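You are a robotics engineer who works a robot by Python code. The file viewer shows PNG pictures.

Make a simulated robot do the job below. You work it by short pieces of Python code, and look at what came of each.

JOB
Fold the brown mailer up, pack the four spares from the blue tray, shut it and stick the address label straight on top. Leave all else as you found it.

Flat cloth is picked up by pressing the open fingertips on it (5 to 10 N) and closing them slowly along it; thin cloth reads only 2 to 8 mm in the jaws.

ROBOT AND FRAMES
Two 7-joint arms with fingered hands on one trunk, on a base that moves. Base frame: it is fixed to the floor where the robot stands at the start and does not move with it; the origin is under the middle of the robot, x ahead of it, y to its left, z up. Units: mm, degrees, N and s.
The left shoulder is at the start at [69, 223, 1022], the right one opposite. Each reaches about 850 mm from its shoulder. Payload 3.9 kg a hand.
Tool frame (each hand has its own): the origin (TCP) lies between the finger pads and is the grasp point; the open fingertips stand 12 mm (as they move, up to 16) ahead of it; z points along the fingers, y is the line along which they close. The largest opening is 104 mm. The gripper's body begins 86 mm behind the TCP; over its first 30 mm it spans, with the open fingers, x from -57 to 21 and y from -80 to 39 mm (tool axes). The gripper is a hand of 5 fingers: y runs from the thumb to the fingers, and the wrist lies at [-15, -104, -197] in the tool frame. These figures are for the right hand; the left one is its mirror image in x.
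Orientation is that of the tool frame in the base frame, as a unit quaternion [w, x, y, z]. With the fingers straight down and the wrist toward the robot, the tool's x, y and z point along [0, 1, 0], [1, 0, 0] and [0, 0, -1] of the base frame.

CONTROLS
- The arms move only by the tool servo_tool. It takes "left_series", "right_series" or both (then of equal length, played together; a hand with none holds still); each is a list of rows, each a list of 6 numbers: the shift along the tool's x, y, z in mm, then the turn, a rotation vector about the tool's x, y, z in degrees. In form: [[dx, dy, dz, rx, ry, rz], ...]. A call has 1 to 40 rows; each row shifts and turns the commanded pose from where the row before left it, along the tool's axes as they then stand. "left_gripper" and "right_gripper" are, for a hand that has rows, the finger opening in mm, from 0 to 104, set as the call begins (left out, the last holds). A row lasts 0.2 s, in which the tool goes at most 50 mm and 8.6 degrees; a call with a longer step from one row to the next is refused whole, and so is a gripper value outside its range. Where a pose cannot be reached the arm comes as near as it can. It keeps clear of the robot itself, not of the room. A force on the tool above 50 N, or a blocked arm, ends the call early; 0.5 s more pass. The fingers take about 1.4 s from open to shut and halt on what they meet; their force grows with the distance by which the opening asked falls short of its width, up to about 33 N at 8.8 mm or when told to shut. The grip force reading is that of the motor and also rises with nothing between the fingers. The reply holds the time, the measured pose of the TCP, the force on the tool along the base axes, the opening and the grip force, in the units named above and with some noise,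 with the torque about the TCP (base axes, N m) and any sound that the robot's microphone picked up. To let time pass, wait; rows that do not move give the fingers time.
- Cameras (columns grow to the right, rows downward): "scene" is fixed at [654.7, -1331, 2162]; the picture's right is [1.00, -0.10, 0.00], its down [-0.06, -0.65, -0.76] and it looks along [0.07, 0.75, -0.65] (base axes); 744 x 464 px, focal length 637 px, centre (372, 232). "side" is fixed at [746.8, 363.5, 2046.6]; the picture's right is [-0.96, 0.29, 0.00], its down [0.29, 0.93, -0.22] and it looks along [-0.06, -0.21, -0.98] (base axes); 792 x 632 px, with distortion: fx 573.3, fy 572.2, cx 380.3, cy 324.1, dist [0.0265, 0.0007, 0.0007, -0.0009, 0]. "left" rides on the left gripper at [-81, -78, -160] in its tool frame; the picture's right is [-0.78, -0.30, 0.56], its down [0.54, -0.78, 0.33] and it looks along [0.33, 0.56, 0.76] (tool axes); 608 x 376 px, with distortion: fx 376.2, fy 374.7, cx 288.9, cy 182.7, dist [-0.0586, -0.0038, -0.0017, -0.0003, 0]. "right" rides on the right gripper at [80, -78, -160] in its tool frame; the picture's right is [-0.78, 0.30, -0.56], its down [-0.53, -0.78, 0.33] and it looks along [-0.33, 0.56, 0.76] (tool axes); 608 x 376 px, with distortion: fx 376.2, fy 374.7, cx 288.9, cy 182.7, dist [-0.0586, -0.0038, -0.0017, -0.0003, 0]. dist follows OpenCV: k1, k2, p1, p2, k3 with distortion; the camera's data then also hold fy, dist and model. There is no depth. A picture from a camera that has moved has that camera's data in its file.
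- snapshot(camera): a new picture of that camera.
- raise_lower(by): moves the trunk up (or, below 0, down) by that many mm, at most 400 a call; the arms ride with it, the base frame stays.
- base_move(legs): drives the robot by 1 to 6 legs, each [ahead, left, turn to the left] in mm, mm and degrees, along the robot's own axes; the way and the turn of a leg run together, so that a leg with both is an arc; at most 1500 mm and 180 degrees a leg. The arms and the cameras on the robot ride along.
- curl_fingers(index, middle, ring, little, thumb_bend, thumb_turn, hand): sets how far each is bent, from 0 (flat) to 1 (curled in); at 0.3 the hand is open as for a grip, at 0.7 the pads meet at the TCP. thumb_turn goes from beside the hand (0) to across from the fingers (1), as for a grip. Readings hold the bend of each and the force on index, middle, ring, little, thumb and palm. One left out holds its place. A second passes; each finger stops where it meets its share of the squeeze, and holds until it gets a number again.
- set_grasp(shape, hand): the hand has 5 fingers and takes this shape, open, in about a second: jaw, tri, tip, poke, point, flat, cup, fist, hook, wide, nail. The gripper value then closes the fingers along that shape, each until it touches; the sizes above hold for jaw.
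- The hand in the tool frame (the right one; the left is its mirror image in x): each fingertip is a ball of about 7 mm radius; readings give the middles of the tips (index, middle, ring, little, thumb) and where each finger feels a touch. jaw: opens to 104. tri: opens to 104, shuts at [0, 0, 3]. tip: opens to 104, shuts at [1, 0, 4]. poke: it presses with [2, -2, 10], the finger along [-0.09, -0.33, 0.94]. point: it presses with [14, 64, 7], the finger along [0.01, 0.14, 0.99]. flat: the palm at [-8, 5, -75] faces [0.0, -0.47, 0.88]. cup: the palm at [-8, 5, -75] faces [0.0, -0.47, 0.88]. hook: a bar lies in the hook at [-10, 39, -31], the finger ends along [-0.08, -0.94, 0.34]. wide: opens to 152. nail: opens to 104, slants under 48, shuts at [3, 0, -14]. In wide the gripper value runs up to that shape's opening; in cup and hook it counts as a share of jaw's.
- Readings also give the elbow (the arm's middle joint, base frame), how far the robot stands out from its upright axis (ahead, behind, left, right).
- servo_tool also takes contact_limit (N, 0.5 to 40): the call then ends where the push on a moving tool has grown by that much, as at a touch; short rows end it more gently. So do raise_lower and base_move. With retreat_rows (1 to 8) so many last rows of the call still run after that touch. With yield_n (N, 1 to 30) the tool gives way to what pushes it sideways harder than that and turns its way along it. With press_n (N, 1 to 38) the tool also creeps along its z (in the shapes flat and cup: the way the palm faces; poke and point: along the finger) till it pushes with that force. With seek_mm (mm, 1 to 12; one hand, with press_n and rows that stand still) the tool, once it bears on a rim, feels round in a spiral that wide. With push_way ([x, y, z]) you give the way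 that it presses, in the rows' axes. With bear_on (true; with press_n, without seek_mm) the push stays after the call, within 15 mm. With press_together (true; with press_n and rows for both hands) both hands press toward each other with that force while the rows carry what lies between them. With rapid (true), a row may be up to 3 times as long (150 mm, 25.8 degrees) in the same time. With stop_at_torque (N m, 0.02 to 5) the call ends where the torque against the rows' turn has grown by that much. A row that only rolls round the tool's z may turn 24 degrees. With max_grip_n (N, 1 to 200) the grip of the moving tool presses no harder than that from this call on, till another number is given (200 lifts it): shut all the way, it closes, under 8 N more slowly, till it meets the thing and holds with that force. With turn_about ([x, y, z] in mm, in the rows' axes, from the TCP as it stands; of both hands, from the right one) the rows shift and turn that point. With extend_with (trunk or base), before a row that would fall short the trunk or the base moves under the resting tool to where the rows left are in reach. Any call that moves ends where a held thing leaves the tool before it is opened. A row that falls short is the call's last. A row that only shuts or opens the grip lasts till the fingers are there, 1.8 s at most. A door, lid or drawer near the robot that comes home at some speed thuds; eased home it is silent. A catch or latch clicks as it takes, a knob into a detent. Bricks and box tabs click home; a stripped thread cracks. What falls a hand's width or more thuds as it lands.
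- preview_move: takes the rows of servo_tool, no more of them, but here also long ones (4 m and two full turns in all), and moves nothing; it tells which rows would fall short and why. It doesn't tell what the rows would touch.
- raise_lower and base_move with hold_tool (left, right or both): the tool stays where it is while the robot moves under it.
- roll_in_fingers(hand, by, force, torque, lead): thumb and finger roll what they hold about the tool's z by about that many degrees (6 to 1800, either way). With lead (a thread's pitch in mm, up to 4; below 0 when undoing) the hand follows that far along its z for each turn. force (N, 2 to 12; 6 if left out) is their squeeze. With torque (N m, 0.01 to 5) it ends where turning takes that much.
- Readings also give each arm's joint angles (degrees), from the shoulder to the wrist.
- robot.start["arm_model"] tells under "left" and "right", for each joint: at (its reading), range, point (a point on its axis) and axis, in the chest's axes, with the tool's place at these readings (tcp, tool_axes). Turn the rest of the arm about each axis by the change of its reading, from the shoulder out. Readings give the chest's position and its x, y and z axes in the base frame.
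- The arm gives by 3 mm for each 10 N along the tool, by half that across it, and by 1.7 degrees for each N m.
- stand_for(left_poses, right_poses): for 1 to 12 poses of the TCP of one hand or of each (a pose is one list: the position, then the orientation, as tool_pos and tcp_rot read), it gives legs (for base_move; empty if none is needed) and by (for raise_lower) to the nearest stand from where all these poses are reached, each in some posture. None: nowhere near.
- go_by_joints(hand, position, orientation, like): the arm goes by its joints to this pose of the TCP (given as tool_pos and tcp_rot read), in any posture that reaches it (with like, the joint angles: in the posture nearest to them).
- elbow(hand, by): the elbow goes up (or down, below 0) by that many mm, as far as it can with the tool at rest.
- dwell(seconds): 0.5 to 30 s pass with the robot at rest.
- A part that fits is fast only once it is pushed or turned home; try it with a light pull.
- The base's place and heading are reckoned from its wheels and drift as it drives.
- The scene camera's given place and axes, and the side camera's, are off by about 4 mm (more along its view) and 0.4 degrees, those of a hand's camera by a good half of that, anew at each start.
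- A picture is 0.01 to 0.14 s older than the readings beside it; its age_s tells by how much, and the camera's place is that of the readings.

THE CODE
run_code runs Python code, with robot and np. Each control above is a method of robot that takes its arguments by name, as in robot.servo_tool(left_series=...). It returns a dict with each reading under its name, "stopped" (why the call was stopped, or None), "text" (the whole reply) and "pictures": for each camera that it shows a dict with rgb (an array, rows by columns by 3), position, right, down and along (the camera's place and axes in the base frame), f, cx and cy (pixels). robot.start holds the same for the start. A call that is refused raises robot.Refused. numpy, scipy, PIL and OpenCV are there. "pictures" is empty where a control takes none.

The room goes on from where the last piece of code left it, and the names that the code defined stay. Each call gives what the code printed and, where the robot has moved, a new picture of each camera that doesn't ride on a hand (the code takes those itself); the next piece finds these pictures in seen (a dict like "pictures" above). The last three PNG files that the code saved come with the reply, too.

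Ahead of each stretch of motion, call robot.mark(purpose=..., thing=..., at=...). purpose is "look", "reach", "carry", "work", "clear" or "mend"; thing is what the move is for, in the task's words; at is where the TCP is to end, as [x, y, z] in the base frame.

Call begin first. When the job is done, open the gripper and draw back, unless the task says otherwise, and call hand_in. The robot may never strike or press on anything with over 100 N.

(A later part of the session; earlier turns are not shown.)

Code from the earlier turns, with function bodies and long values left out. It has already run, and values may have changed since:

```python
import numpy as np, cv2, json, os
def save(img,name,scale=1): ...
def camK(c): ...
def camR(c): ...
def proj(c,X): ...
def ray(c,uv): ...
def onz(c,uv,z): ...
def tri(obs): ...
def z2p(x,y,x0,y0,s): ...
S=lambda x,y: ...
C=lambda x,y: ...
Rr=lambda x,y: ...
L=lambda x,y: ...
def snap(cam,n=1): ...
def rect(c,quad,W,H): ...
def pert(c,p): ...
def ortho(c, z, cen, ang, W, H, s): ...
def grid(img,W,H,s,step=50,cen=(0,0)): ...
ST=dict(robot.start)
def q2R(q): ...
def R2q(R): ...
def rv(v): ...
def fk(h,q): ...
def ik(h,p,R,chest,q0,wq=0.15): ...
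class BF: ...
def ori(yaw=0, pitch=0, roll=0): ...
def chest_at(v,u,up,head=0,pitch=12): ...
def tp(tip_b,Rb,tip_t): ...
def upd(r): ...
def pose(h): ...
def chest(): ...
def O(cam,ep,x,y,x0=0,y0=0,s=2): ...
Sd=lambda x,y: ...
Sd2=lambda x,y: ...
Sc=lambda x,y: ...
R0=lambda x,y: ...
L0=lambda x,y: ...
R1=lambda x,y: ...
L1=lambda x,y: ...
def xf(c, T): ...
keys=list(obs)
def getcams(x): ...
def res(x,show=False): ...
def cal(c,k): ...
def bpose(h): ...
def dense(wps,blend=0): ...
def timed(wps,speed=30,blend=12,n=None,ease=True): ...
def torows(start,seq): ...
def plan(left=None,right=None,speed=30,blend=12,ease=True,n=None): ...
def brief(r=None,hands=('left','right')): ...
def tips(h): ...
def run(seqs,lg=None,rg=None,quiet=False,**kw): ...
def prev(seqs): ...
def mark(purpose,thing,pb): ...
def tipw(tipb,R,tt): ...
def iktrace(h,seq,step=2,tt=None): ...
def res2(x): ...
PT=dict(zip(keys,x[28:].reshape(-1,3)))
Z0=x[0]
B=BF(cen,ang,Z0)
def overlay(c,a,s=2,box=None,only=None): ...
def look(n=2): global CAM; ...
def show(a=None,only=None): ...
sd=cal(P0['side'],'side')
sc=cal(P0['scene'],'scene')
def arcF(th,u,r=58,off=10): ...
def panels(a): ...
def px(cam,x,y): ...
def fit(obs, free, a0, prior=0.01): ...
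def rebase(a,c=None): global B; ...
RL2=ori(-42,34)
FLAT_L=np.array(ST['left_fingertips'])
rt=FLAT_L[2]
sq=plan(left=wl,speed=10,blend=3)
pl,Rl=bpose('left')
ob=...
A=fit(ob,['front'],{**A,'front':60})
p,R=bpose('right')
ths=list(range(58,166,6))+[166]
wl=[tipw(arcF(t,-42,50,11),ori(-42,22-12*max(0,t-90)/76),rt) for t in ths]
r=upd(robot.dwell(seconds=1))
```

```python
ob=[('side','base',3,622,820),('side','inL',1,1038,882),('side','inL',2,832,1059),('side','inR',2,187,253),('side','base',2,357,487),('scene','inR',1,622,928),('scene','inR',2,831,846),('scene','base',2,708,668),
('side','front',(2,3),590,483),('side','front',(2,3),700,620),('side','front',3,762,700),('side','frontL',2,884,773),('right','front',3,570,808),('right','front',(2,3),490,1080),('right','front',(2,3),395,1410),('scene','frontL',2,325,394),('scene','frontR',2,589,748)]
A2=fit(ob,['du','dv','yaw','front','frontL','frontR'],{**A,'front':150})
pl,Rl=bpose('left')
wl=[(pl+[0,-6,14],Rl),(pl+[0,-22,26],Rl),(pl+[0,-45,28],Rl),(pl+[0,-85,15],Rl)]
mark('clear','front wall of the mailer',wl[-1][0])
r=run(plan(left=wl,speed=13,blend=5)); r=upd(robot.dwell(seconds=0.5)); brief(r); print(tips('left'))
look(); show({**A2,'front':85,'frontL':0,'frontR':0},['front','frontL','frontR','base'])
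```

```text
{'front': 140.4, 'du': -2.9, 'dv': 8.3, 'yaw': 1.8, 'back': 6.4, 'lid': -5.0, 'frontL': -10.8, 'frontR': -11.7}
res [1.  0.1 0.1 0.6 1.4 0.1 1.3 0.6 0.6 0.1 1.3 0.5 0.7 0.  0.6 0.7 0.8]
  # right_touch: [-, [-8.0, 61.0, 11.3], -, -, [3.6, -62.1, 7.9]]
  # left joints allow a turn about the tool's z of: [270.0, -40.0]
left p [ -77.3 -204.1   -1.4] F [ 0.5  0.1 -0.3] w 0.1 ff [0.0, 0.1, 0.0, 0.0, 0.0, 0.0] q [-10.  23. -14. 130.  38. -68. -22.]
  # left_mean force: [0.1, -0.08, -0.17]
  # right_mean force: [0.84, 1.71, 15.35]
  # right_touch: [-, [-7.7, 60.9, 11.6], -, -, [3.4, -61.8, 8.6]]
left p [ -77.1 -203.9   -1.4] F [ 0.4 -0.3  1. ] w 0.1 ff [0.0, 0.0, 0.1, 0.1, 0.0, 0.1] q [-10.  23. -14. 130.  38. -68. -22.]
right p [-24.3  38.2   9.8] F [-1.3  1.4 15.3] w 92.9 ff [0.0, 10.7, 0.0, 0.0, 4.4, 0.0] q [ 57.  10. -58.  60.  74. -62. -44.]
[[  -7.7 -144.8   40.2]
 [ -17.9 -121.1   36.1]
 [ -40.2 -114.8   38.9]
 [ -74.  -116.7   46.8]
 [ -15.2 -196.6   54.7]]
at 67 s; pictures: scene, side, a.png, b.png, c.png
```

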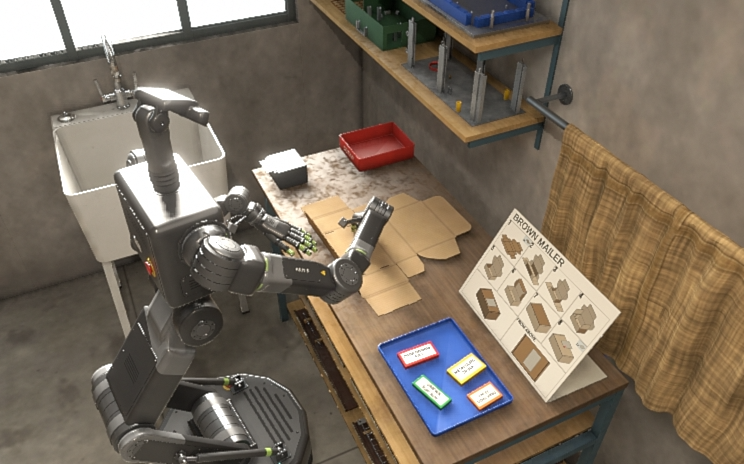

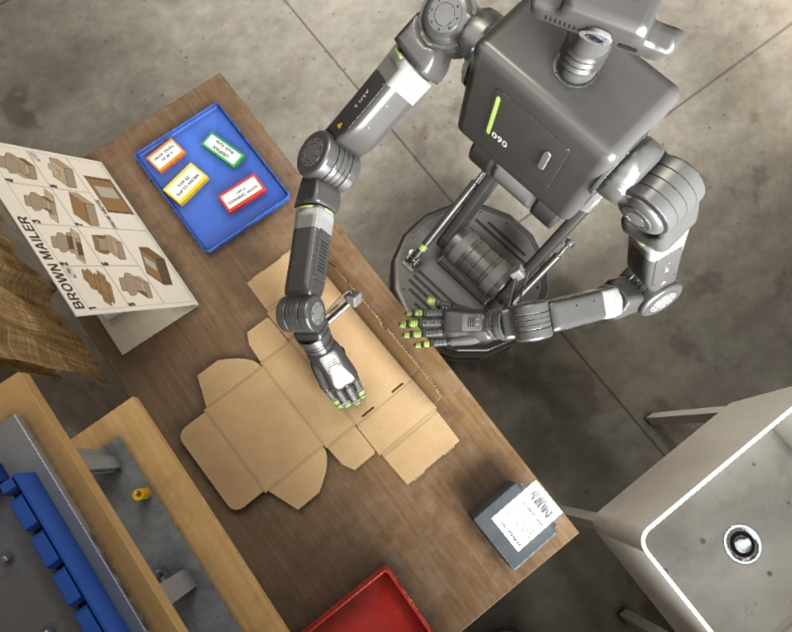

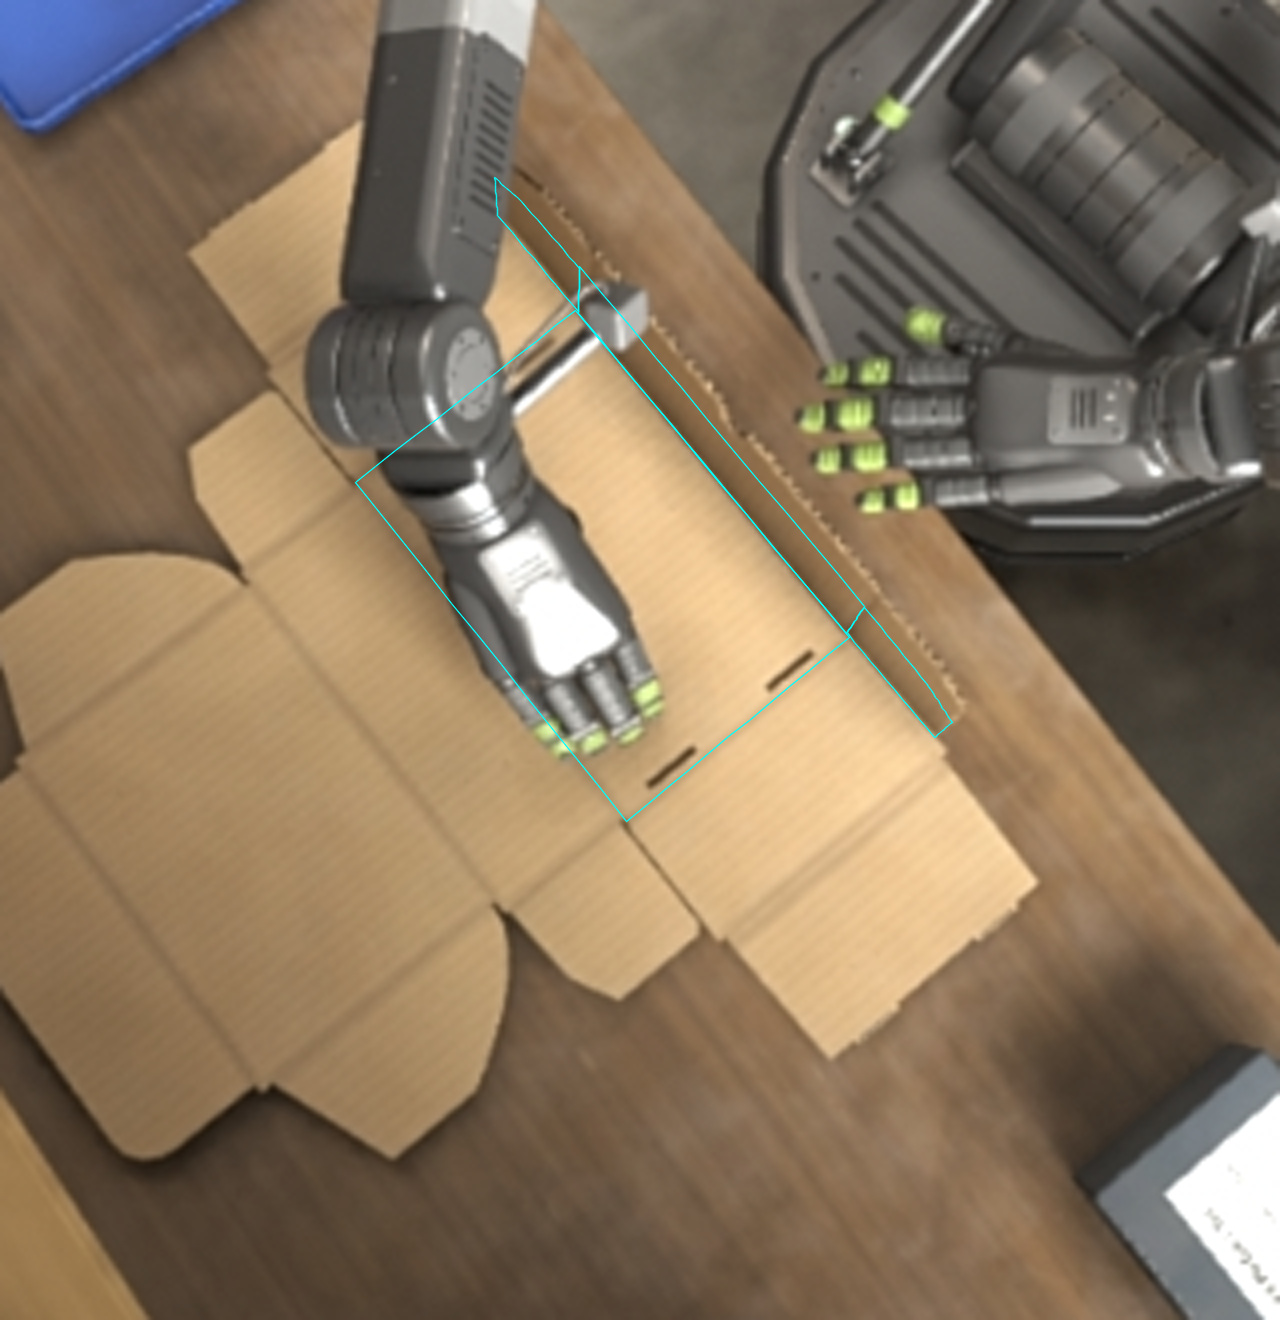

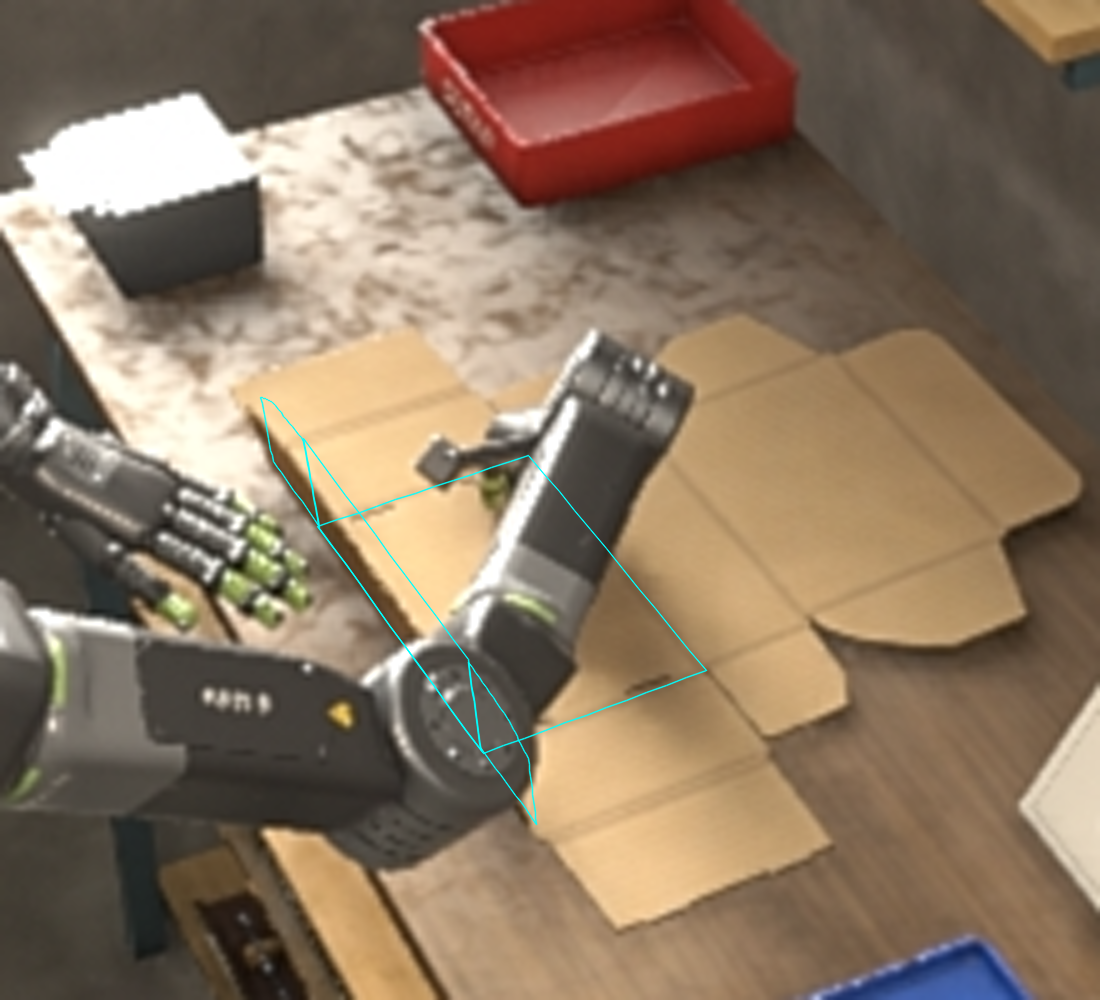

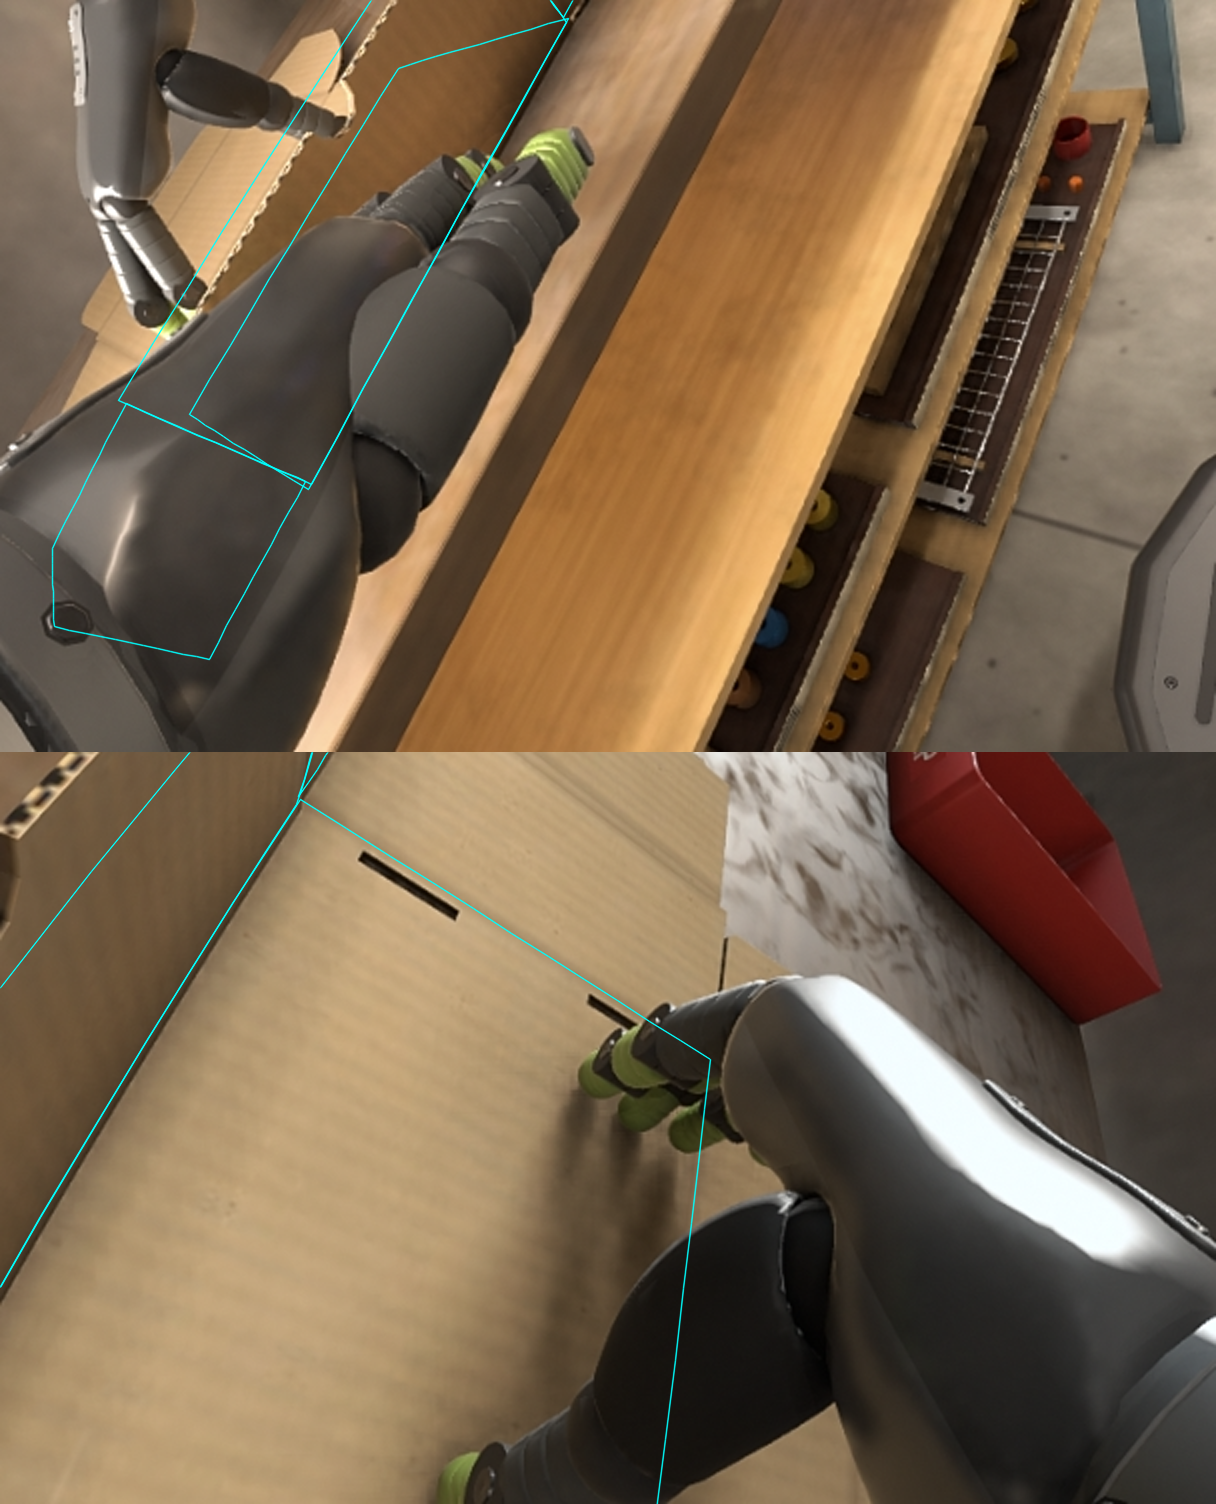

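```python
look(6)
ob=[('side','base',3,622,820),('side','inL',1,1038,882),('side','inL',2,832,1059),('side','inR',2,187,253),('side','base',2,357,487),('scene','inR',1,622,928),('scene','inR',2,831,846),('scene','base',2,708,668),('right','base',0,300,800),
('side','front',(2,3),690,362),('side','front',(2,3),830,533),('side','frontL',2,963,713),('right','front',(2,3),60,790),('left','front',(2,3),370,38),('left','front',(2,3),240,240),
('side','wingL',5,394,1160),('scene','wingL',5,745,313),('scene','wingR',5,1026,611),('side','lid',3,262,1092),('side','lid',2,17,765),('scene','lid',2,1008,530),('scene','lid',3,838,353),('side','back',3,505,913),('scene','back',2,812,617),('left','wingR',5,333,29),('left','lid',3,82,325)]
A=fit(ob,['du','dv','yaw','front','back','lid'],{**A2,'front':75,'frontL':0,'frontR':0})
A=rebase(A); pn=panels(A); print(pn['wingL'],pn['tuck'][3:5])
E=B.l(onz(sd,[[221,73],[578.3,532.6]],Z0-3)); print('edge',E,'at u=0',np.interp(0,E[::-1,0],E[::-1,1]))
print('robot',B.l([*ST['robot x, y, heading'][:2],0]))
for k in keys:
    if k[0]=='*': print(k,B.l(PT[k]))
show(A)
```

```text
{'front': 78.8, 'du': -1.9, 'dv': 8.8, 'yaw': 1.6, 'back': 6.0, 'lid': -1.9, 'frontL': 0, 'frontR': 0}
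res [ 0.3  0.6  1.   0.3  1.9  0.3  1.1  0.6  2.   2.1  1.5  1.2  1.3  4.5  4.1  1.   1.5  0.8  1.1  2.1  0.9  2.1  0.6  0.5 18.9  4.2]
frame [749.4 162.8 823.7] 22.6
[[-107.   156.6    8.3]
 [-122.   159.6    8.5]
 [-140.   170.5    9.3]
 [-158.   189.5   10.7]
 [-175.5  218.4   12.7]
 [-175.5  271.3   16.5]
 [-107.   296.2   18.3]] [[ 97.  369.   23.5]
 [ 85.  374.   23.9]]
edge [[ 742.6 -196.7   -3. ]
 [-568.6 -138.6   -3. ]] at u=0 -163.83115887395078
robot [  59.3 -506.8 -823.7]
*table [-569.3 -139.6   -6. ]
*lab FL [-498.9  -14.    73.2]
*lab FR [-423.   -13.6   72.6]
*lab NR [-424.1 -127.8   71.9]
*lab NL [-500.2 -127.2   70.7]
*disp FR [-402.2   11.6   69.6]
*disp NR [-404.6  -94.3   67.2]
*disp NL [-520.7  -92.8   68.9]
at 71 s; pictures: a.png, b.png, c.png
```

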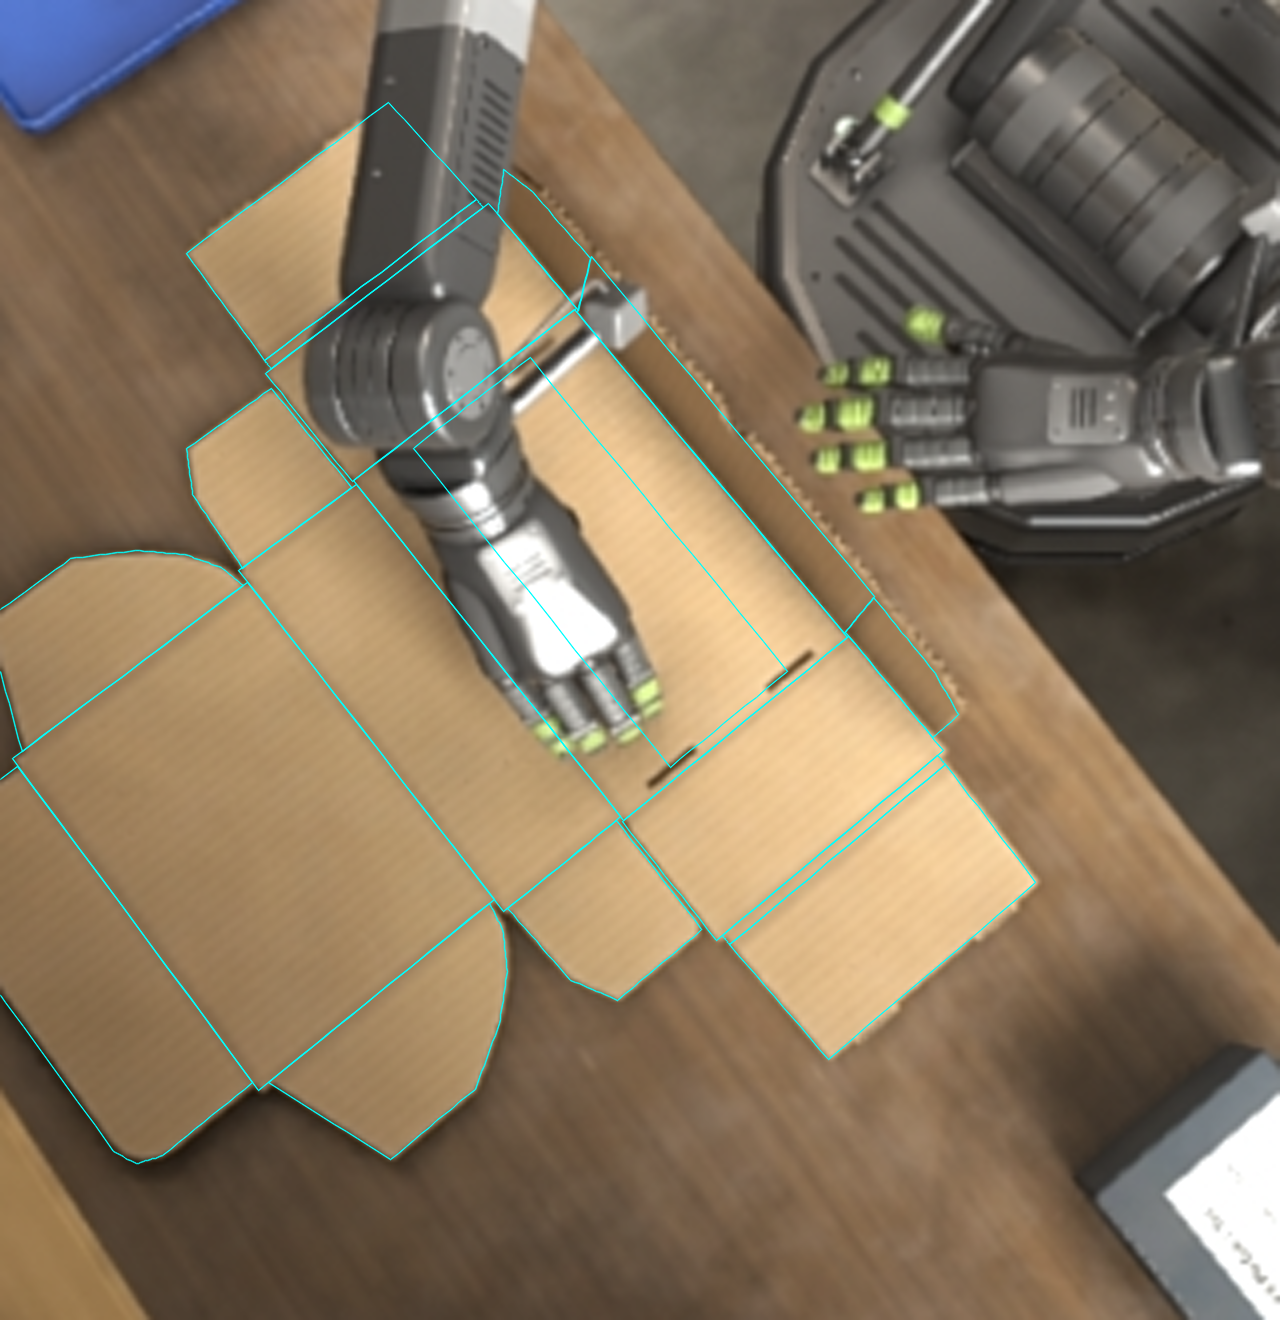

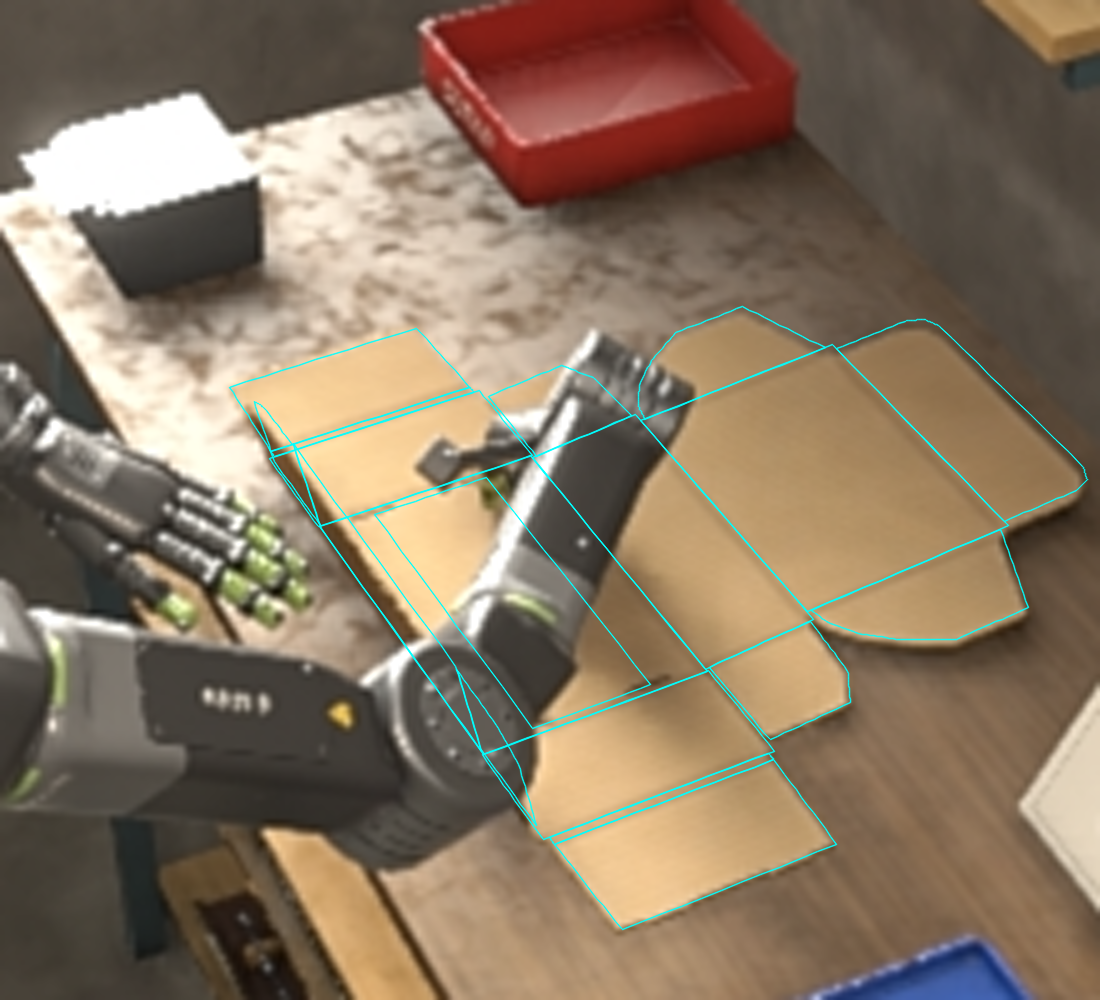

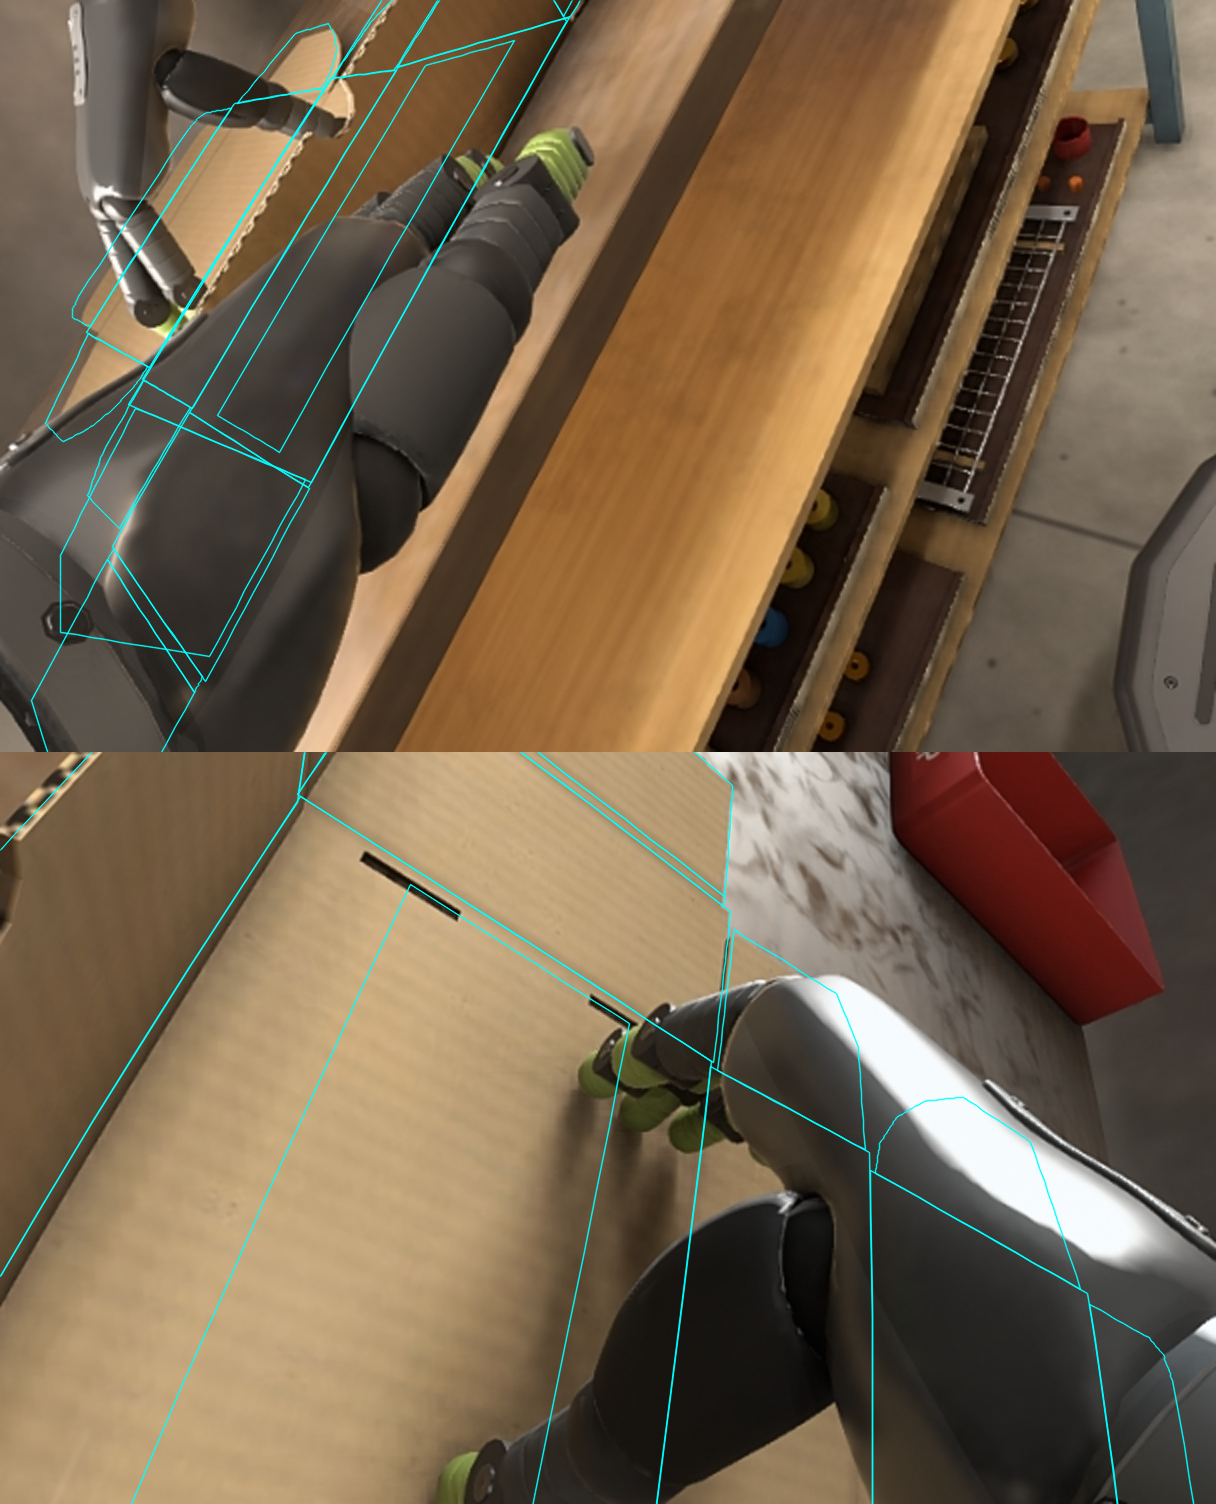

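```python
MCP=np.array([[9,22,-80],[-11,26,-78],[-29,22,-80],[-46,10,-87.]]); FLEN=[92,100,95,83]
def hand_spheres(h,tp_):
    m=np.array([1 if h=='right' else -1,1,1.]); tp_=np.array(tp_,float)*m; S=[]
    def cap(n,a,b,r0,r1,k=5):
        for t in np.linspace(0,1,k): S.append((n,(np.array(a)*(1-t)+np.array(b)*t)*m,r0*(1-t)+r1*t))
    cap('wrist',[-15,-104,-197.],[-15,-104,-197.],55,55,1); cap('flange',[-15,-71,-153.],[-15,-53,-129.],40,33,3)
    for x,y,z in((7,18,-82),(-15,22,-80),(-38,10,-87)): cap('palm',[x*0.7-4,-45,-118.],[x,y,z],19,15,5)
    cap('cam',[80,-78,-160.],[80,-78,-160.],24,24,1); cap('cam',[20,-78,-160.],[70,-78,-160.],8,8,4)
    for i,n in enumerate(['index','middle','ring','little']):
        d=tp_[i]-MCP[i]; L=np.linalg.norm(d); sag=np.sqrt(max(FLEN[i]**2-L*L,60))/2*0.85; nrm=np.array([0,d[2],-d[1]])/L
        p1=MCP[i]+d*0.46+nrm*sag; p2=MCP[i]+d*0.77+nrm*sag*0.7
        cap(n,MCP[i],p1,11,10.5,4); cap(n,p1,p2,10.5,9.5,3); cap(n+'_tip',p2,tp_[i],9,7.5,3)
    c=np.array([8,-38,-98.]); mid=(c+tp_[4])/2
    if tp_[4][2]>-25: mid=mid+np.array([0,-(tp_[4][1]+60)*0.3-4,0])
    cap('thumb',c,mid,17,12,4); cap('thumb',mid,(mid+tp_[4])/2,11,10,3); cap('thumb_tip',(mid+tp_[4])/2,tp_[4],9.5,8,3)
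    return [s[0] for s in S],np.array([s[1] for s in S]),np.array([s[2] for s in S])
def polydist(X,poly):
    n=np.cross(poly[1]-poly[0],poly[-1]-poly[0]); n/=np.linalg.norm(n); h=(X-poly[0])@n; Q=X-h[:,None]*n
    ins=np.ones(len(X),bool); de=np.full(len(X),1e9); cen_=poly.mean(0)
    for i in range(len(poly)):
        a,b=poly[i],poly[(i+1)%len(poly)]; e=b-a; s=np.cross(n,e); s*=np.sign(s@(cen_-a))
        ins&=(Q-a)@s>=0; t=np.clip((X-a)@e/(e@e),0,1); de=np.minimum(de,np.linalg.norm(X-a-t[:,None]*e,axis=1))
    return np.where(ins,np.abs(h),de)
TE=onz(sd,[[221,73],[578.3,532.6]],Z0-3); tS=(TE[0]-TE[1])/np.linalg.norm(TE[0]-TE[1]); tN=np.array([-tS[1],tS[0],0])
T=BF(TE[1][:2],np.degrees(np.arctan2(tN[1],tN[0])),Z0)   # table frame: u along the front edge from its left corner, v into the table
tray=T.l(onz(sd,[[209,252],[291,197],[217,102],[135,153]],Z0+20)); cardb=T.l(onz(sd,[[198,305],[101,162]],Z0-3))
cardt=T.l(tri([(sd,z2p(383,935,0,130,5)),(sc,z2p(373,90,440,190,5))])[0]); print('tray',tray,'card',cardb,cardt,'box',T.l(B.o),'robot',T.l([*ST['robot x, y, heading'][:2],0]),T.ang)
dp=T.l(np.array([PT[k] for k in keys if 'disp' in k or 'lab' in k])); print(dp)
BOXES={'table':([0,0,-40],[1311,580,-3]),'disp':([dp[:,0].min()-3,dp[:,1].min(),-3],[dp[:,0].max()+3,dp[:,1].max(),74]),'tray':([tray[:,0].min(),tray[:,1].min(),-3],[tray[:,0].max(),tray[:,1].max(),24]),
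'shelf':([-100,468,345],[1000,700,390]),'scrap':([-10,370,-3],[200,600,65])}
CARD=np.array([cardb[0],cardb[1],cardt+cardb[1]-cardb[0],cardt])
def clear(h,p,R,tp_,a=None,lim=12,other=None,skip=(),Bf=None):
    Bf=Bf or B; nm,C_,r_=hand_spheres(h,tp_); X=C_@R.T+p; XT=T.l(Bf.w(X)); out={}
    def add(o,d):
        for n in set(nm):
            v=min(d[i] for i in range(len(nm)) if nm[i]==n)
            if v<lim and o not in skip: out[n+'/'+o]=round(float(v))
    if a is not None:
        for n,poly in panels(a).items():
            if n!='slots': add(n,polydist(X,poly)-r_-1.5)
    for n,(lo,hi) in BOXES.items(): add(n,np.linalg.norm(np.maximum(np.maximum(np.array(lo)-XT,XT-np.array(hi)),0),axis=1)-r_)
    add('card',polydist(XT,CARD)-r_)
    if other:
        _,C2,r2=hand_spheres(other[0],other[3]); X2=C2@other[2].T+other[1]
        add('hand',(np.linalg.norm(X[:,None]-X2[None],axis=2)-r_[:,None]-r2[None]).min(1))
    return dict(sorted(out.items(),key=lambda t:t[1])[:6])
def cur(h): return (h,*bpose(h),np.array(ST[h+'_fingertips']))
print(clear(*cur('right'),A),clear(*cur('left'),A,other=cur('right')))
FLAT_L=np.array(ST['left_fingertips']); FLAT_R=FLAT_L*[-1,1,1]; mtL=FLAT_L[1]; mtR=FLAT_R[1]; print(FLAT_L)
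Rp=ori(-35,5)
wl=[tipw([-60,-140,95],ori(-42,10),mtL),tipw([-200,-60,115],Rp,mtL),tipw([-228,25,45],Rp,mtL),tipw([-228,30,14],Rp,mtL)]
sq=plan(left=wl,speed=32,blend=15); r=prev(sq)
for p,R in sq['left']: print(np.round(p+R@mtL),clear('left',p,R,FLAT_L,A,other=cur('right')))
```

```text
tray [[ 937.   271.9   20. ]
 [ 937.3   52.1   20. ]
 [1236.4   54.1   20. ]
 [1237.4  276.2   20. ]] card [[ 858.7  359.3   -3. ]
 [1280.4  352.    -3. ]] [858.5 507.2 260.6] box [561.9 163.7   0. ] robot [ 643.6 -340.  -823.7] 20.08339827462855
[[ 64.1 127.6  73.2]
 [139.9 131.4  72.6]
 [143.8  17.2  71.9]
 [ 67.8  14.5  70.7]
 [159.6 157.4  69.6]
 [161.8  51.5  67.2]
 [ 45.8  47.9  68.9]]
{'thumb_tip/base': -3, 'middle_tip/base': -2, 'index_tip/base': 0, 'ring_tip/base': 2, 'thumb_tip/table': 2, 'middle_tip/table': 3} {}
[[-12.2  96.1 -25.4]
 [ 11.2 106.1 -19.6]
 [ 32.   96.5 -24.2]
 [ 55.8  74.2 -36.2]
 [-41.3  55.7 -47.1]]
every row is in reach
left fingertips at the last pose, as now bent (base frame): [[673.0, 365.0, 844.0], [688.0, 385.0, 840.0], [683.0, 409.0, 843.0], [665.0, 435.0, 854.0], [626.0, 345.0, 863.0]]
[ -26. -131.   45.] {}
[ -38. -134.   64.] {}
[ -57. -137.   87.] {}
[ -81. -128.   98.] {}
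[-108. -112.  102.] {}
[-136.  -96.  106.] {}
[-164.  -80.  110.] {}
[-190.  -64.  112.] {}
[-205.  -44.  101.] {}
[-213.  -21.   83.] {}
[-220.    1.   65.] {}
[-226.   21.   44.] {}
[-228.   28.   24.] {}
[-228.   30.   14.] {'middle_tip/inL': 5, 'ring_tip/inL': 9, 'index_tip/inL': 10, 'middle_tip/table': 10}
at 73 s; pictures: scene, side
```

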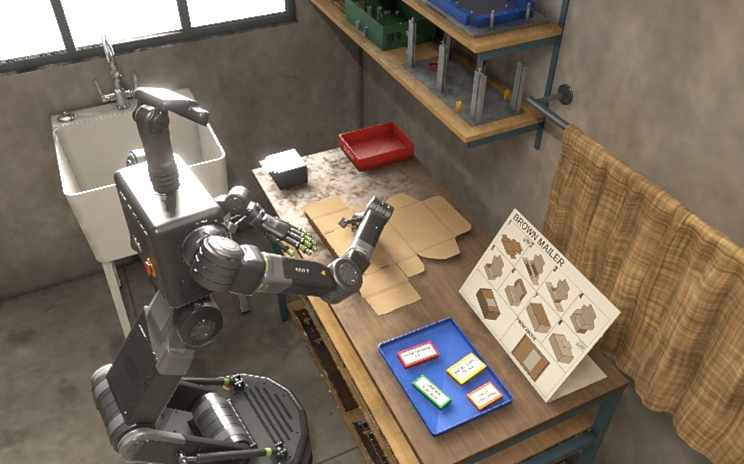

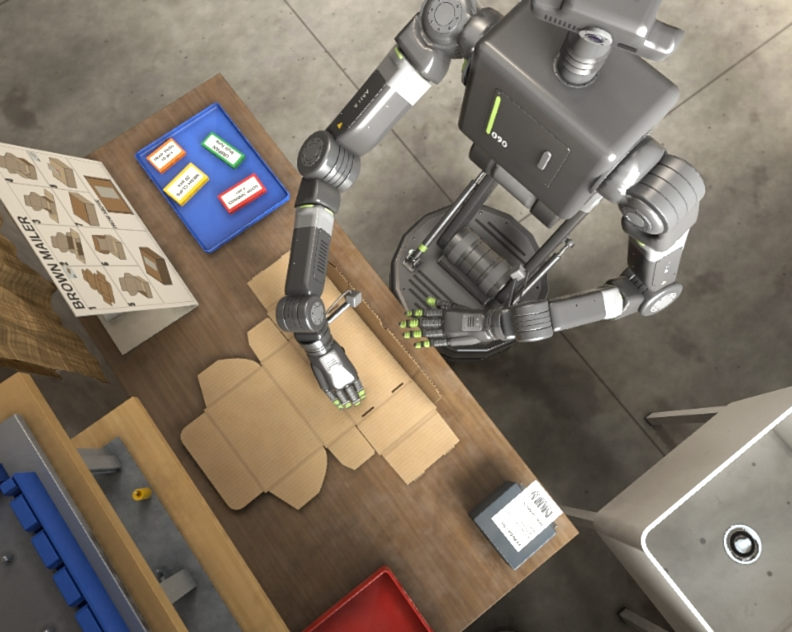

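```python
mark('reach','left side panel of the mailer',wl[-1][0])
wl2=wl[:-1]+[tipw([-228,30,12],Rp,mtL)]
r=run(plan(left=wl2,speed=32,blend=15),quiet=True)
pl,Rl=bpose('left'); pr,Rr=bpose('right')
r=run({'left':[(pl+[0,0,-4*k],Rl) for k in (1,2,2.5)],'right':[(pr+[0,0,1.4*k],Rr) for k in (1,2,3)]}); print(tips('left'))
pl,Rl=bpose('left'); pr,Rr=bpose('right'); tl=pl+Rl@mtL
def mv(f): return rv([0,0,21.5*f]),np.array([26,-48,0.])*f
fs=(1-np.cos(np.linspace(0,np.pi,13)[1:]))/2
sq={'left':[tipw(mv(f)[0]@tl+mv(f)[1],Rl,mtL) for f in fs],'right':[(mv(f)[0]@pr+mv(f)[1],mv(f)[0]@Rr) for f in fs]}
r=prev(sq)
if 'every row' in r['text']:
    mark('carry','brown mailer',sq['right'][-1][0])
    r=run(sq); look(); show({**A,'du':26,'dv':-48,'yaw':21.5})
```

```text
# left_touch: [-, [11.2, 105.8, -13.4], -, -, -]
  # right_touch: [-, [-9.0, 63.2, 11.2], -, -, [4.8, -61.2, 9.0]]
  # left joints allow a turn about the tool's z of: [150.0, -250.0]
  # right joints allow a turn about the tool's z of: [140.0, -30.0]
left p [-278.9  -62.6  -24.8] F [-0.6 -0.6  1. ] w 0.1 ff [0.0, 1.2, 0.0, 0.1, 0.1, 0.1] q [ 15.  32.  -4.  92.  58. -69. -39.]
right p [-20.9  30.1   8.1] F [-1.6 -1.2 10.2] w 90.1 ff [0.0, 7.6, 0.1, 0.1, 2.2, 0.0] q [ 57.  10. -58.  60.  75. -62. -44.]
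[[-215.3    7.     9. ]
 [-226.8   30.     4.3]
 [-251.2   32.8    7.9]
 [-284.1   27.4   17.9]
 [-215.6  -44.2   27. ]]
every row is in reach
left fingertips at the last pose, as now bent (base frame): [[561.0, 284.0, 832.0], [577.0, 304.0, 828.0], [572.0, 328.0, 831.0], [554.0, 354.0, 842.0], [514.0, 265.0, 851.0]]
right fingertips at the last pose, as now bent (base frame): [[682.0, 195.0, 825.0], [695.0, 207.0, 823.0], [708.0, 217.0, 827.0], [722.0, 224.0, 846.0], [754.0, 107.0, 826.0]]
  # right_touch: [-, [-9.9, 61.7, 10.7], -, -, -]
  # left joints allow a turn about the tool's z of: [190.0, -70.0]
  # right joints allow a turn about the tool's z of: [160.0, -50.0]
left p [-247.1 -196.2  -24.2] F [ 0.  -0.4  0. ] w 0.1 ff [0.0, 0.1, 0.0, 0.0, 0.1, 0.0] q [-13.  34.   6. 118.  57. -66. -32.]
right p [ -2.7 -26.3  10.3] F [-0.1  3.4  8.7] w 96.3 ff [0.0, 8.5, 0.1, 0.0, 0.3, 0.1] q [ 56.  14. -60.  67.  83. -72. -60.]
at 82 s; pictures: scene, side, a.png, b.png, c.png
```

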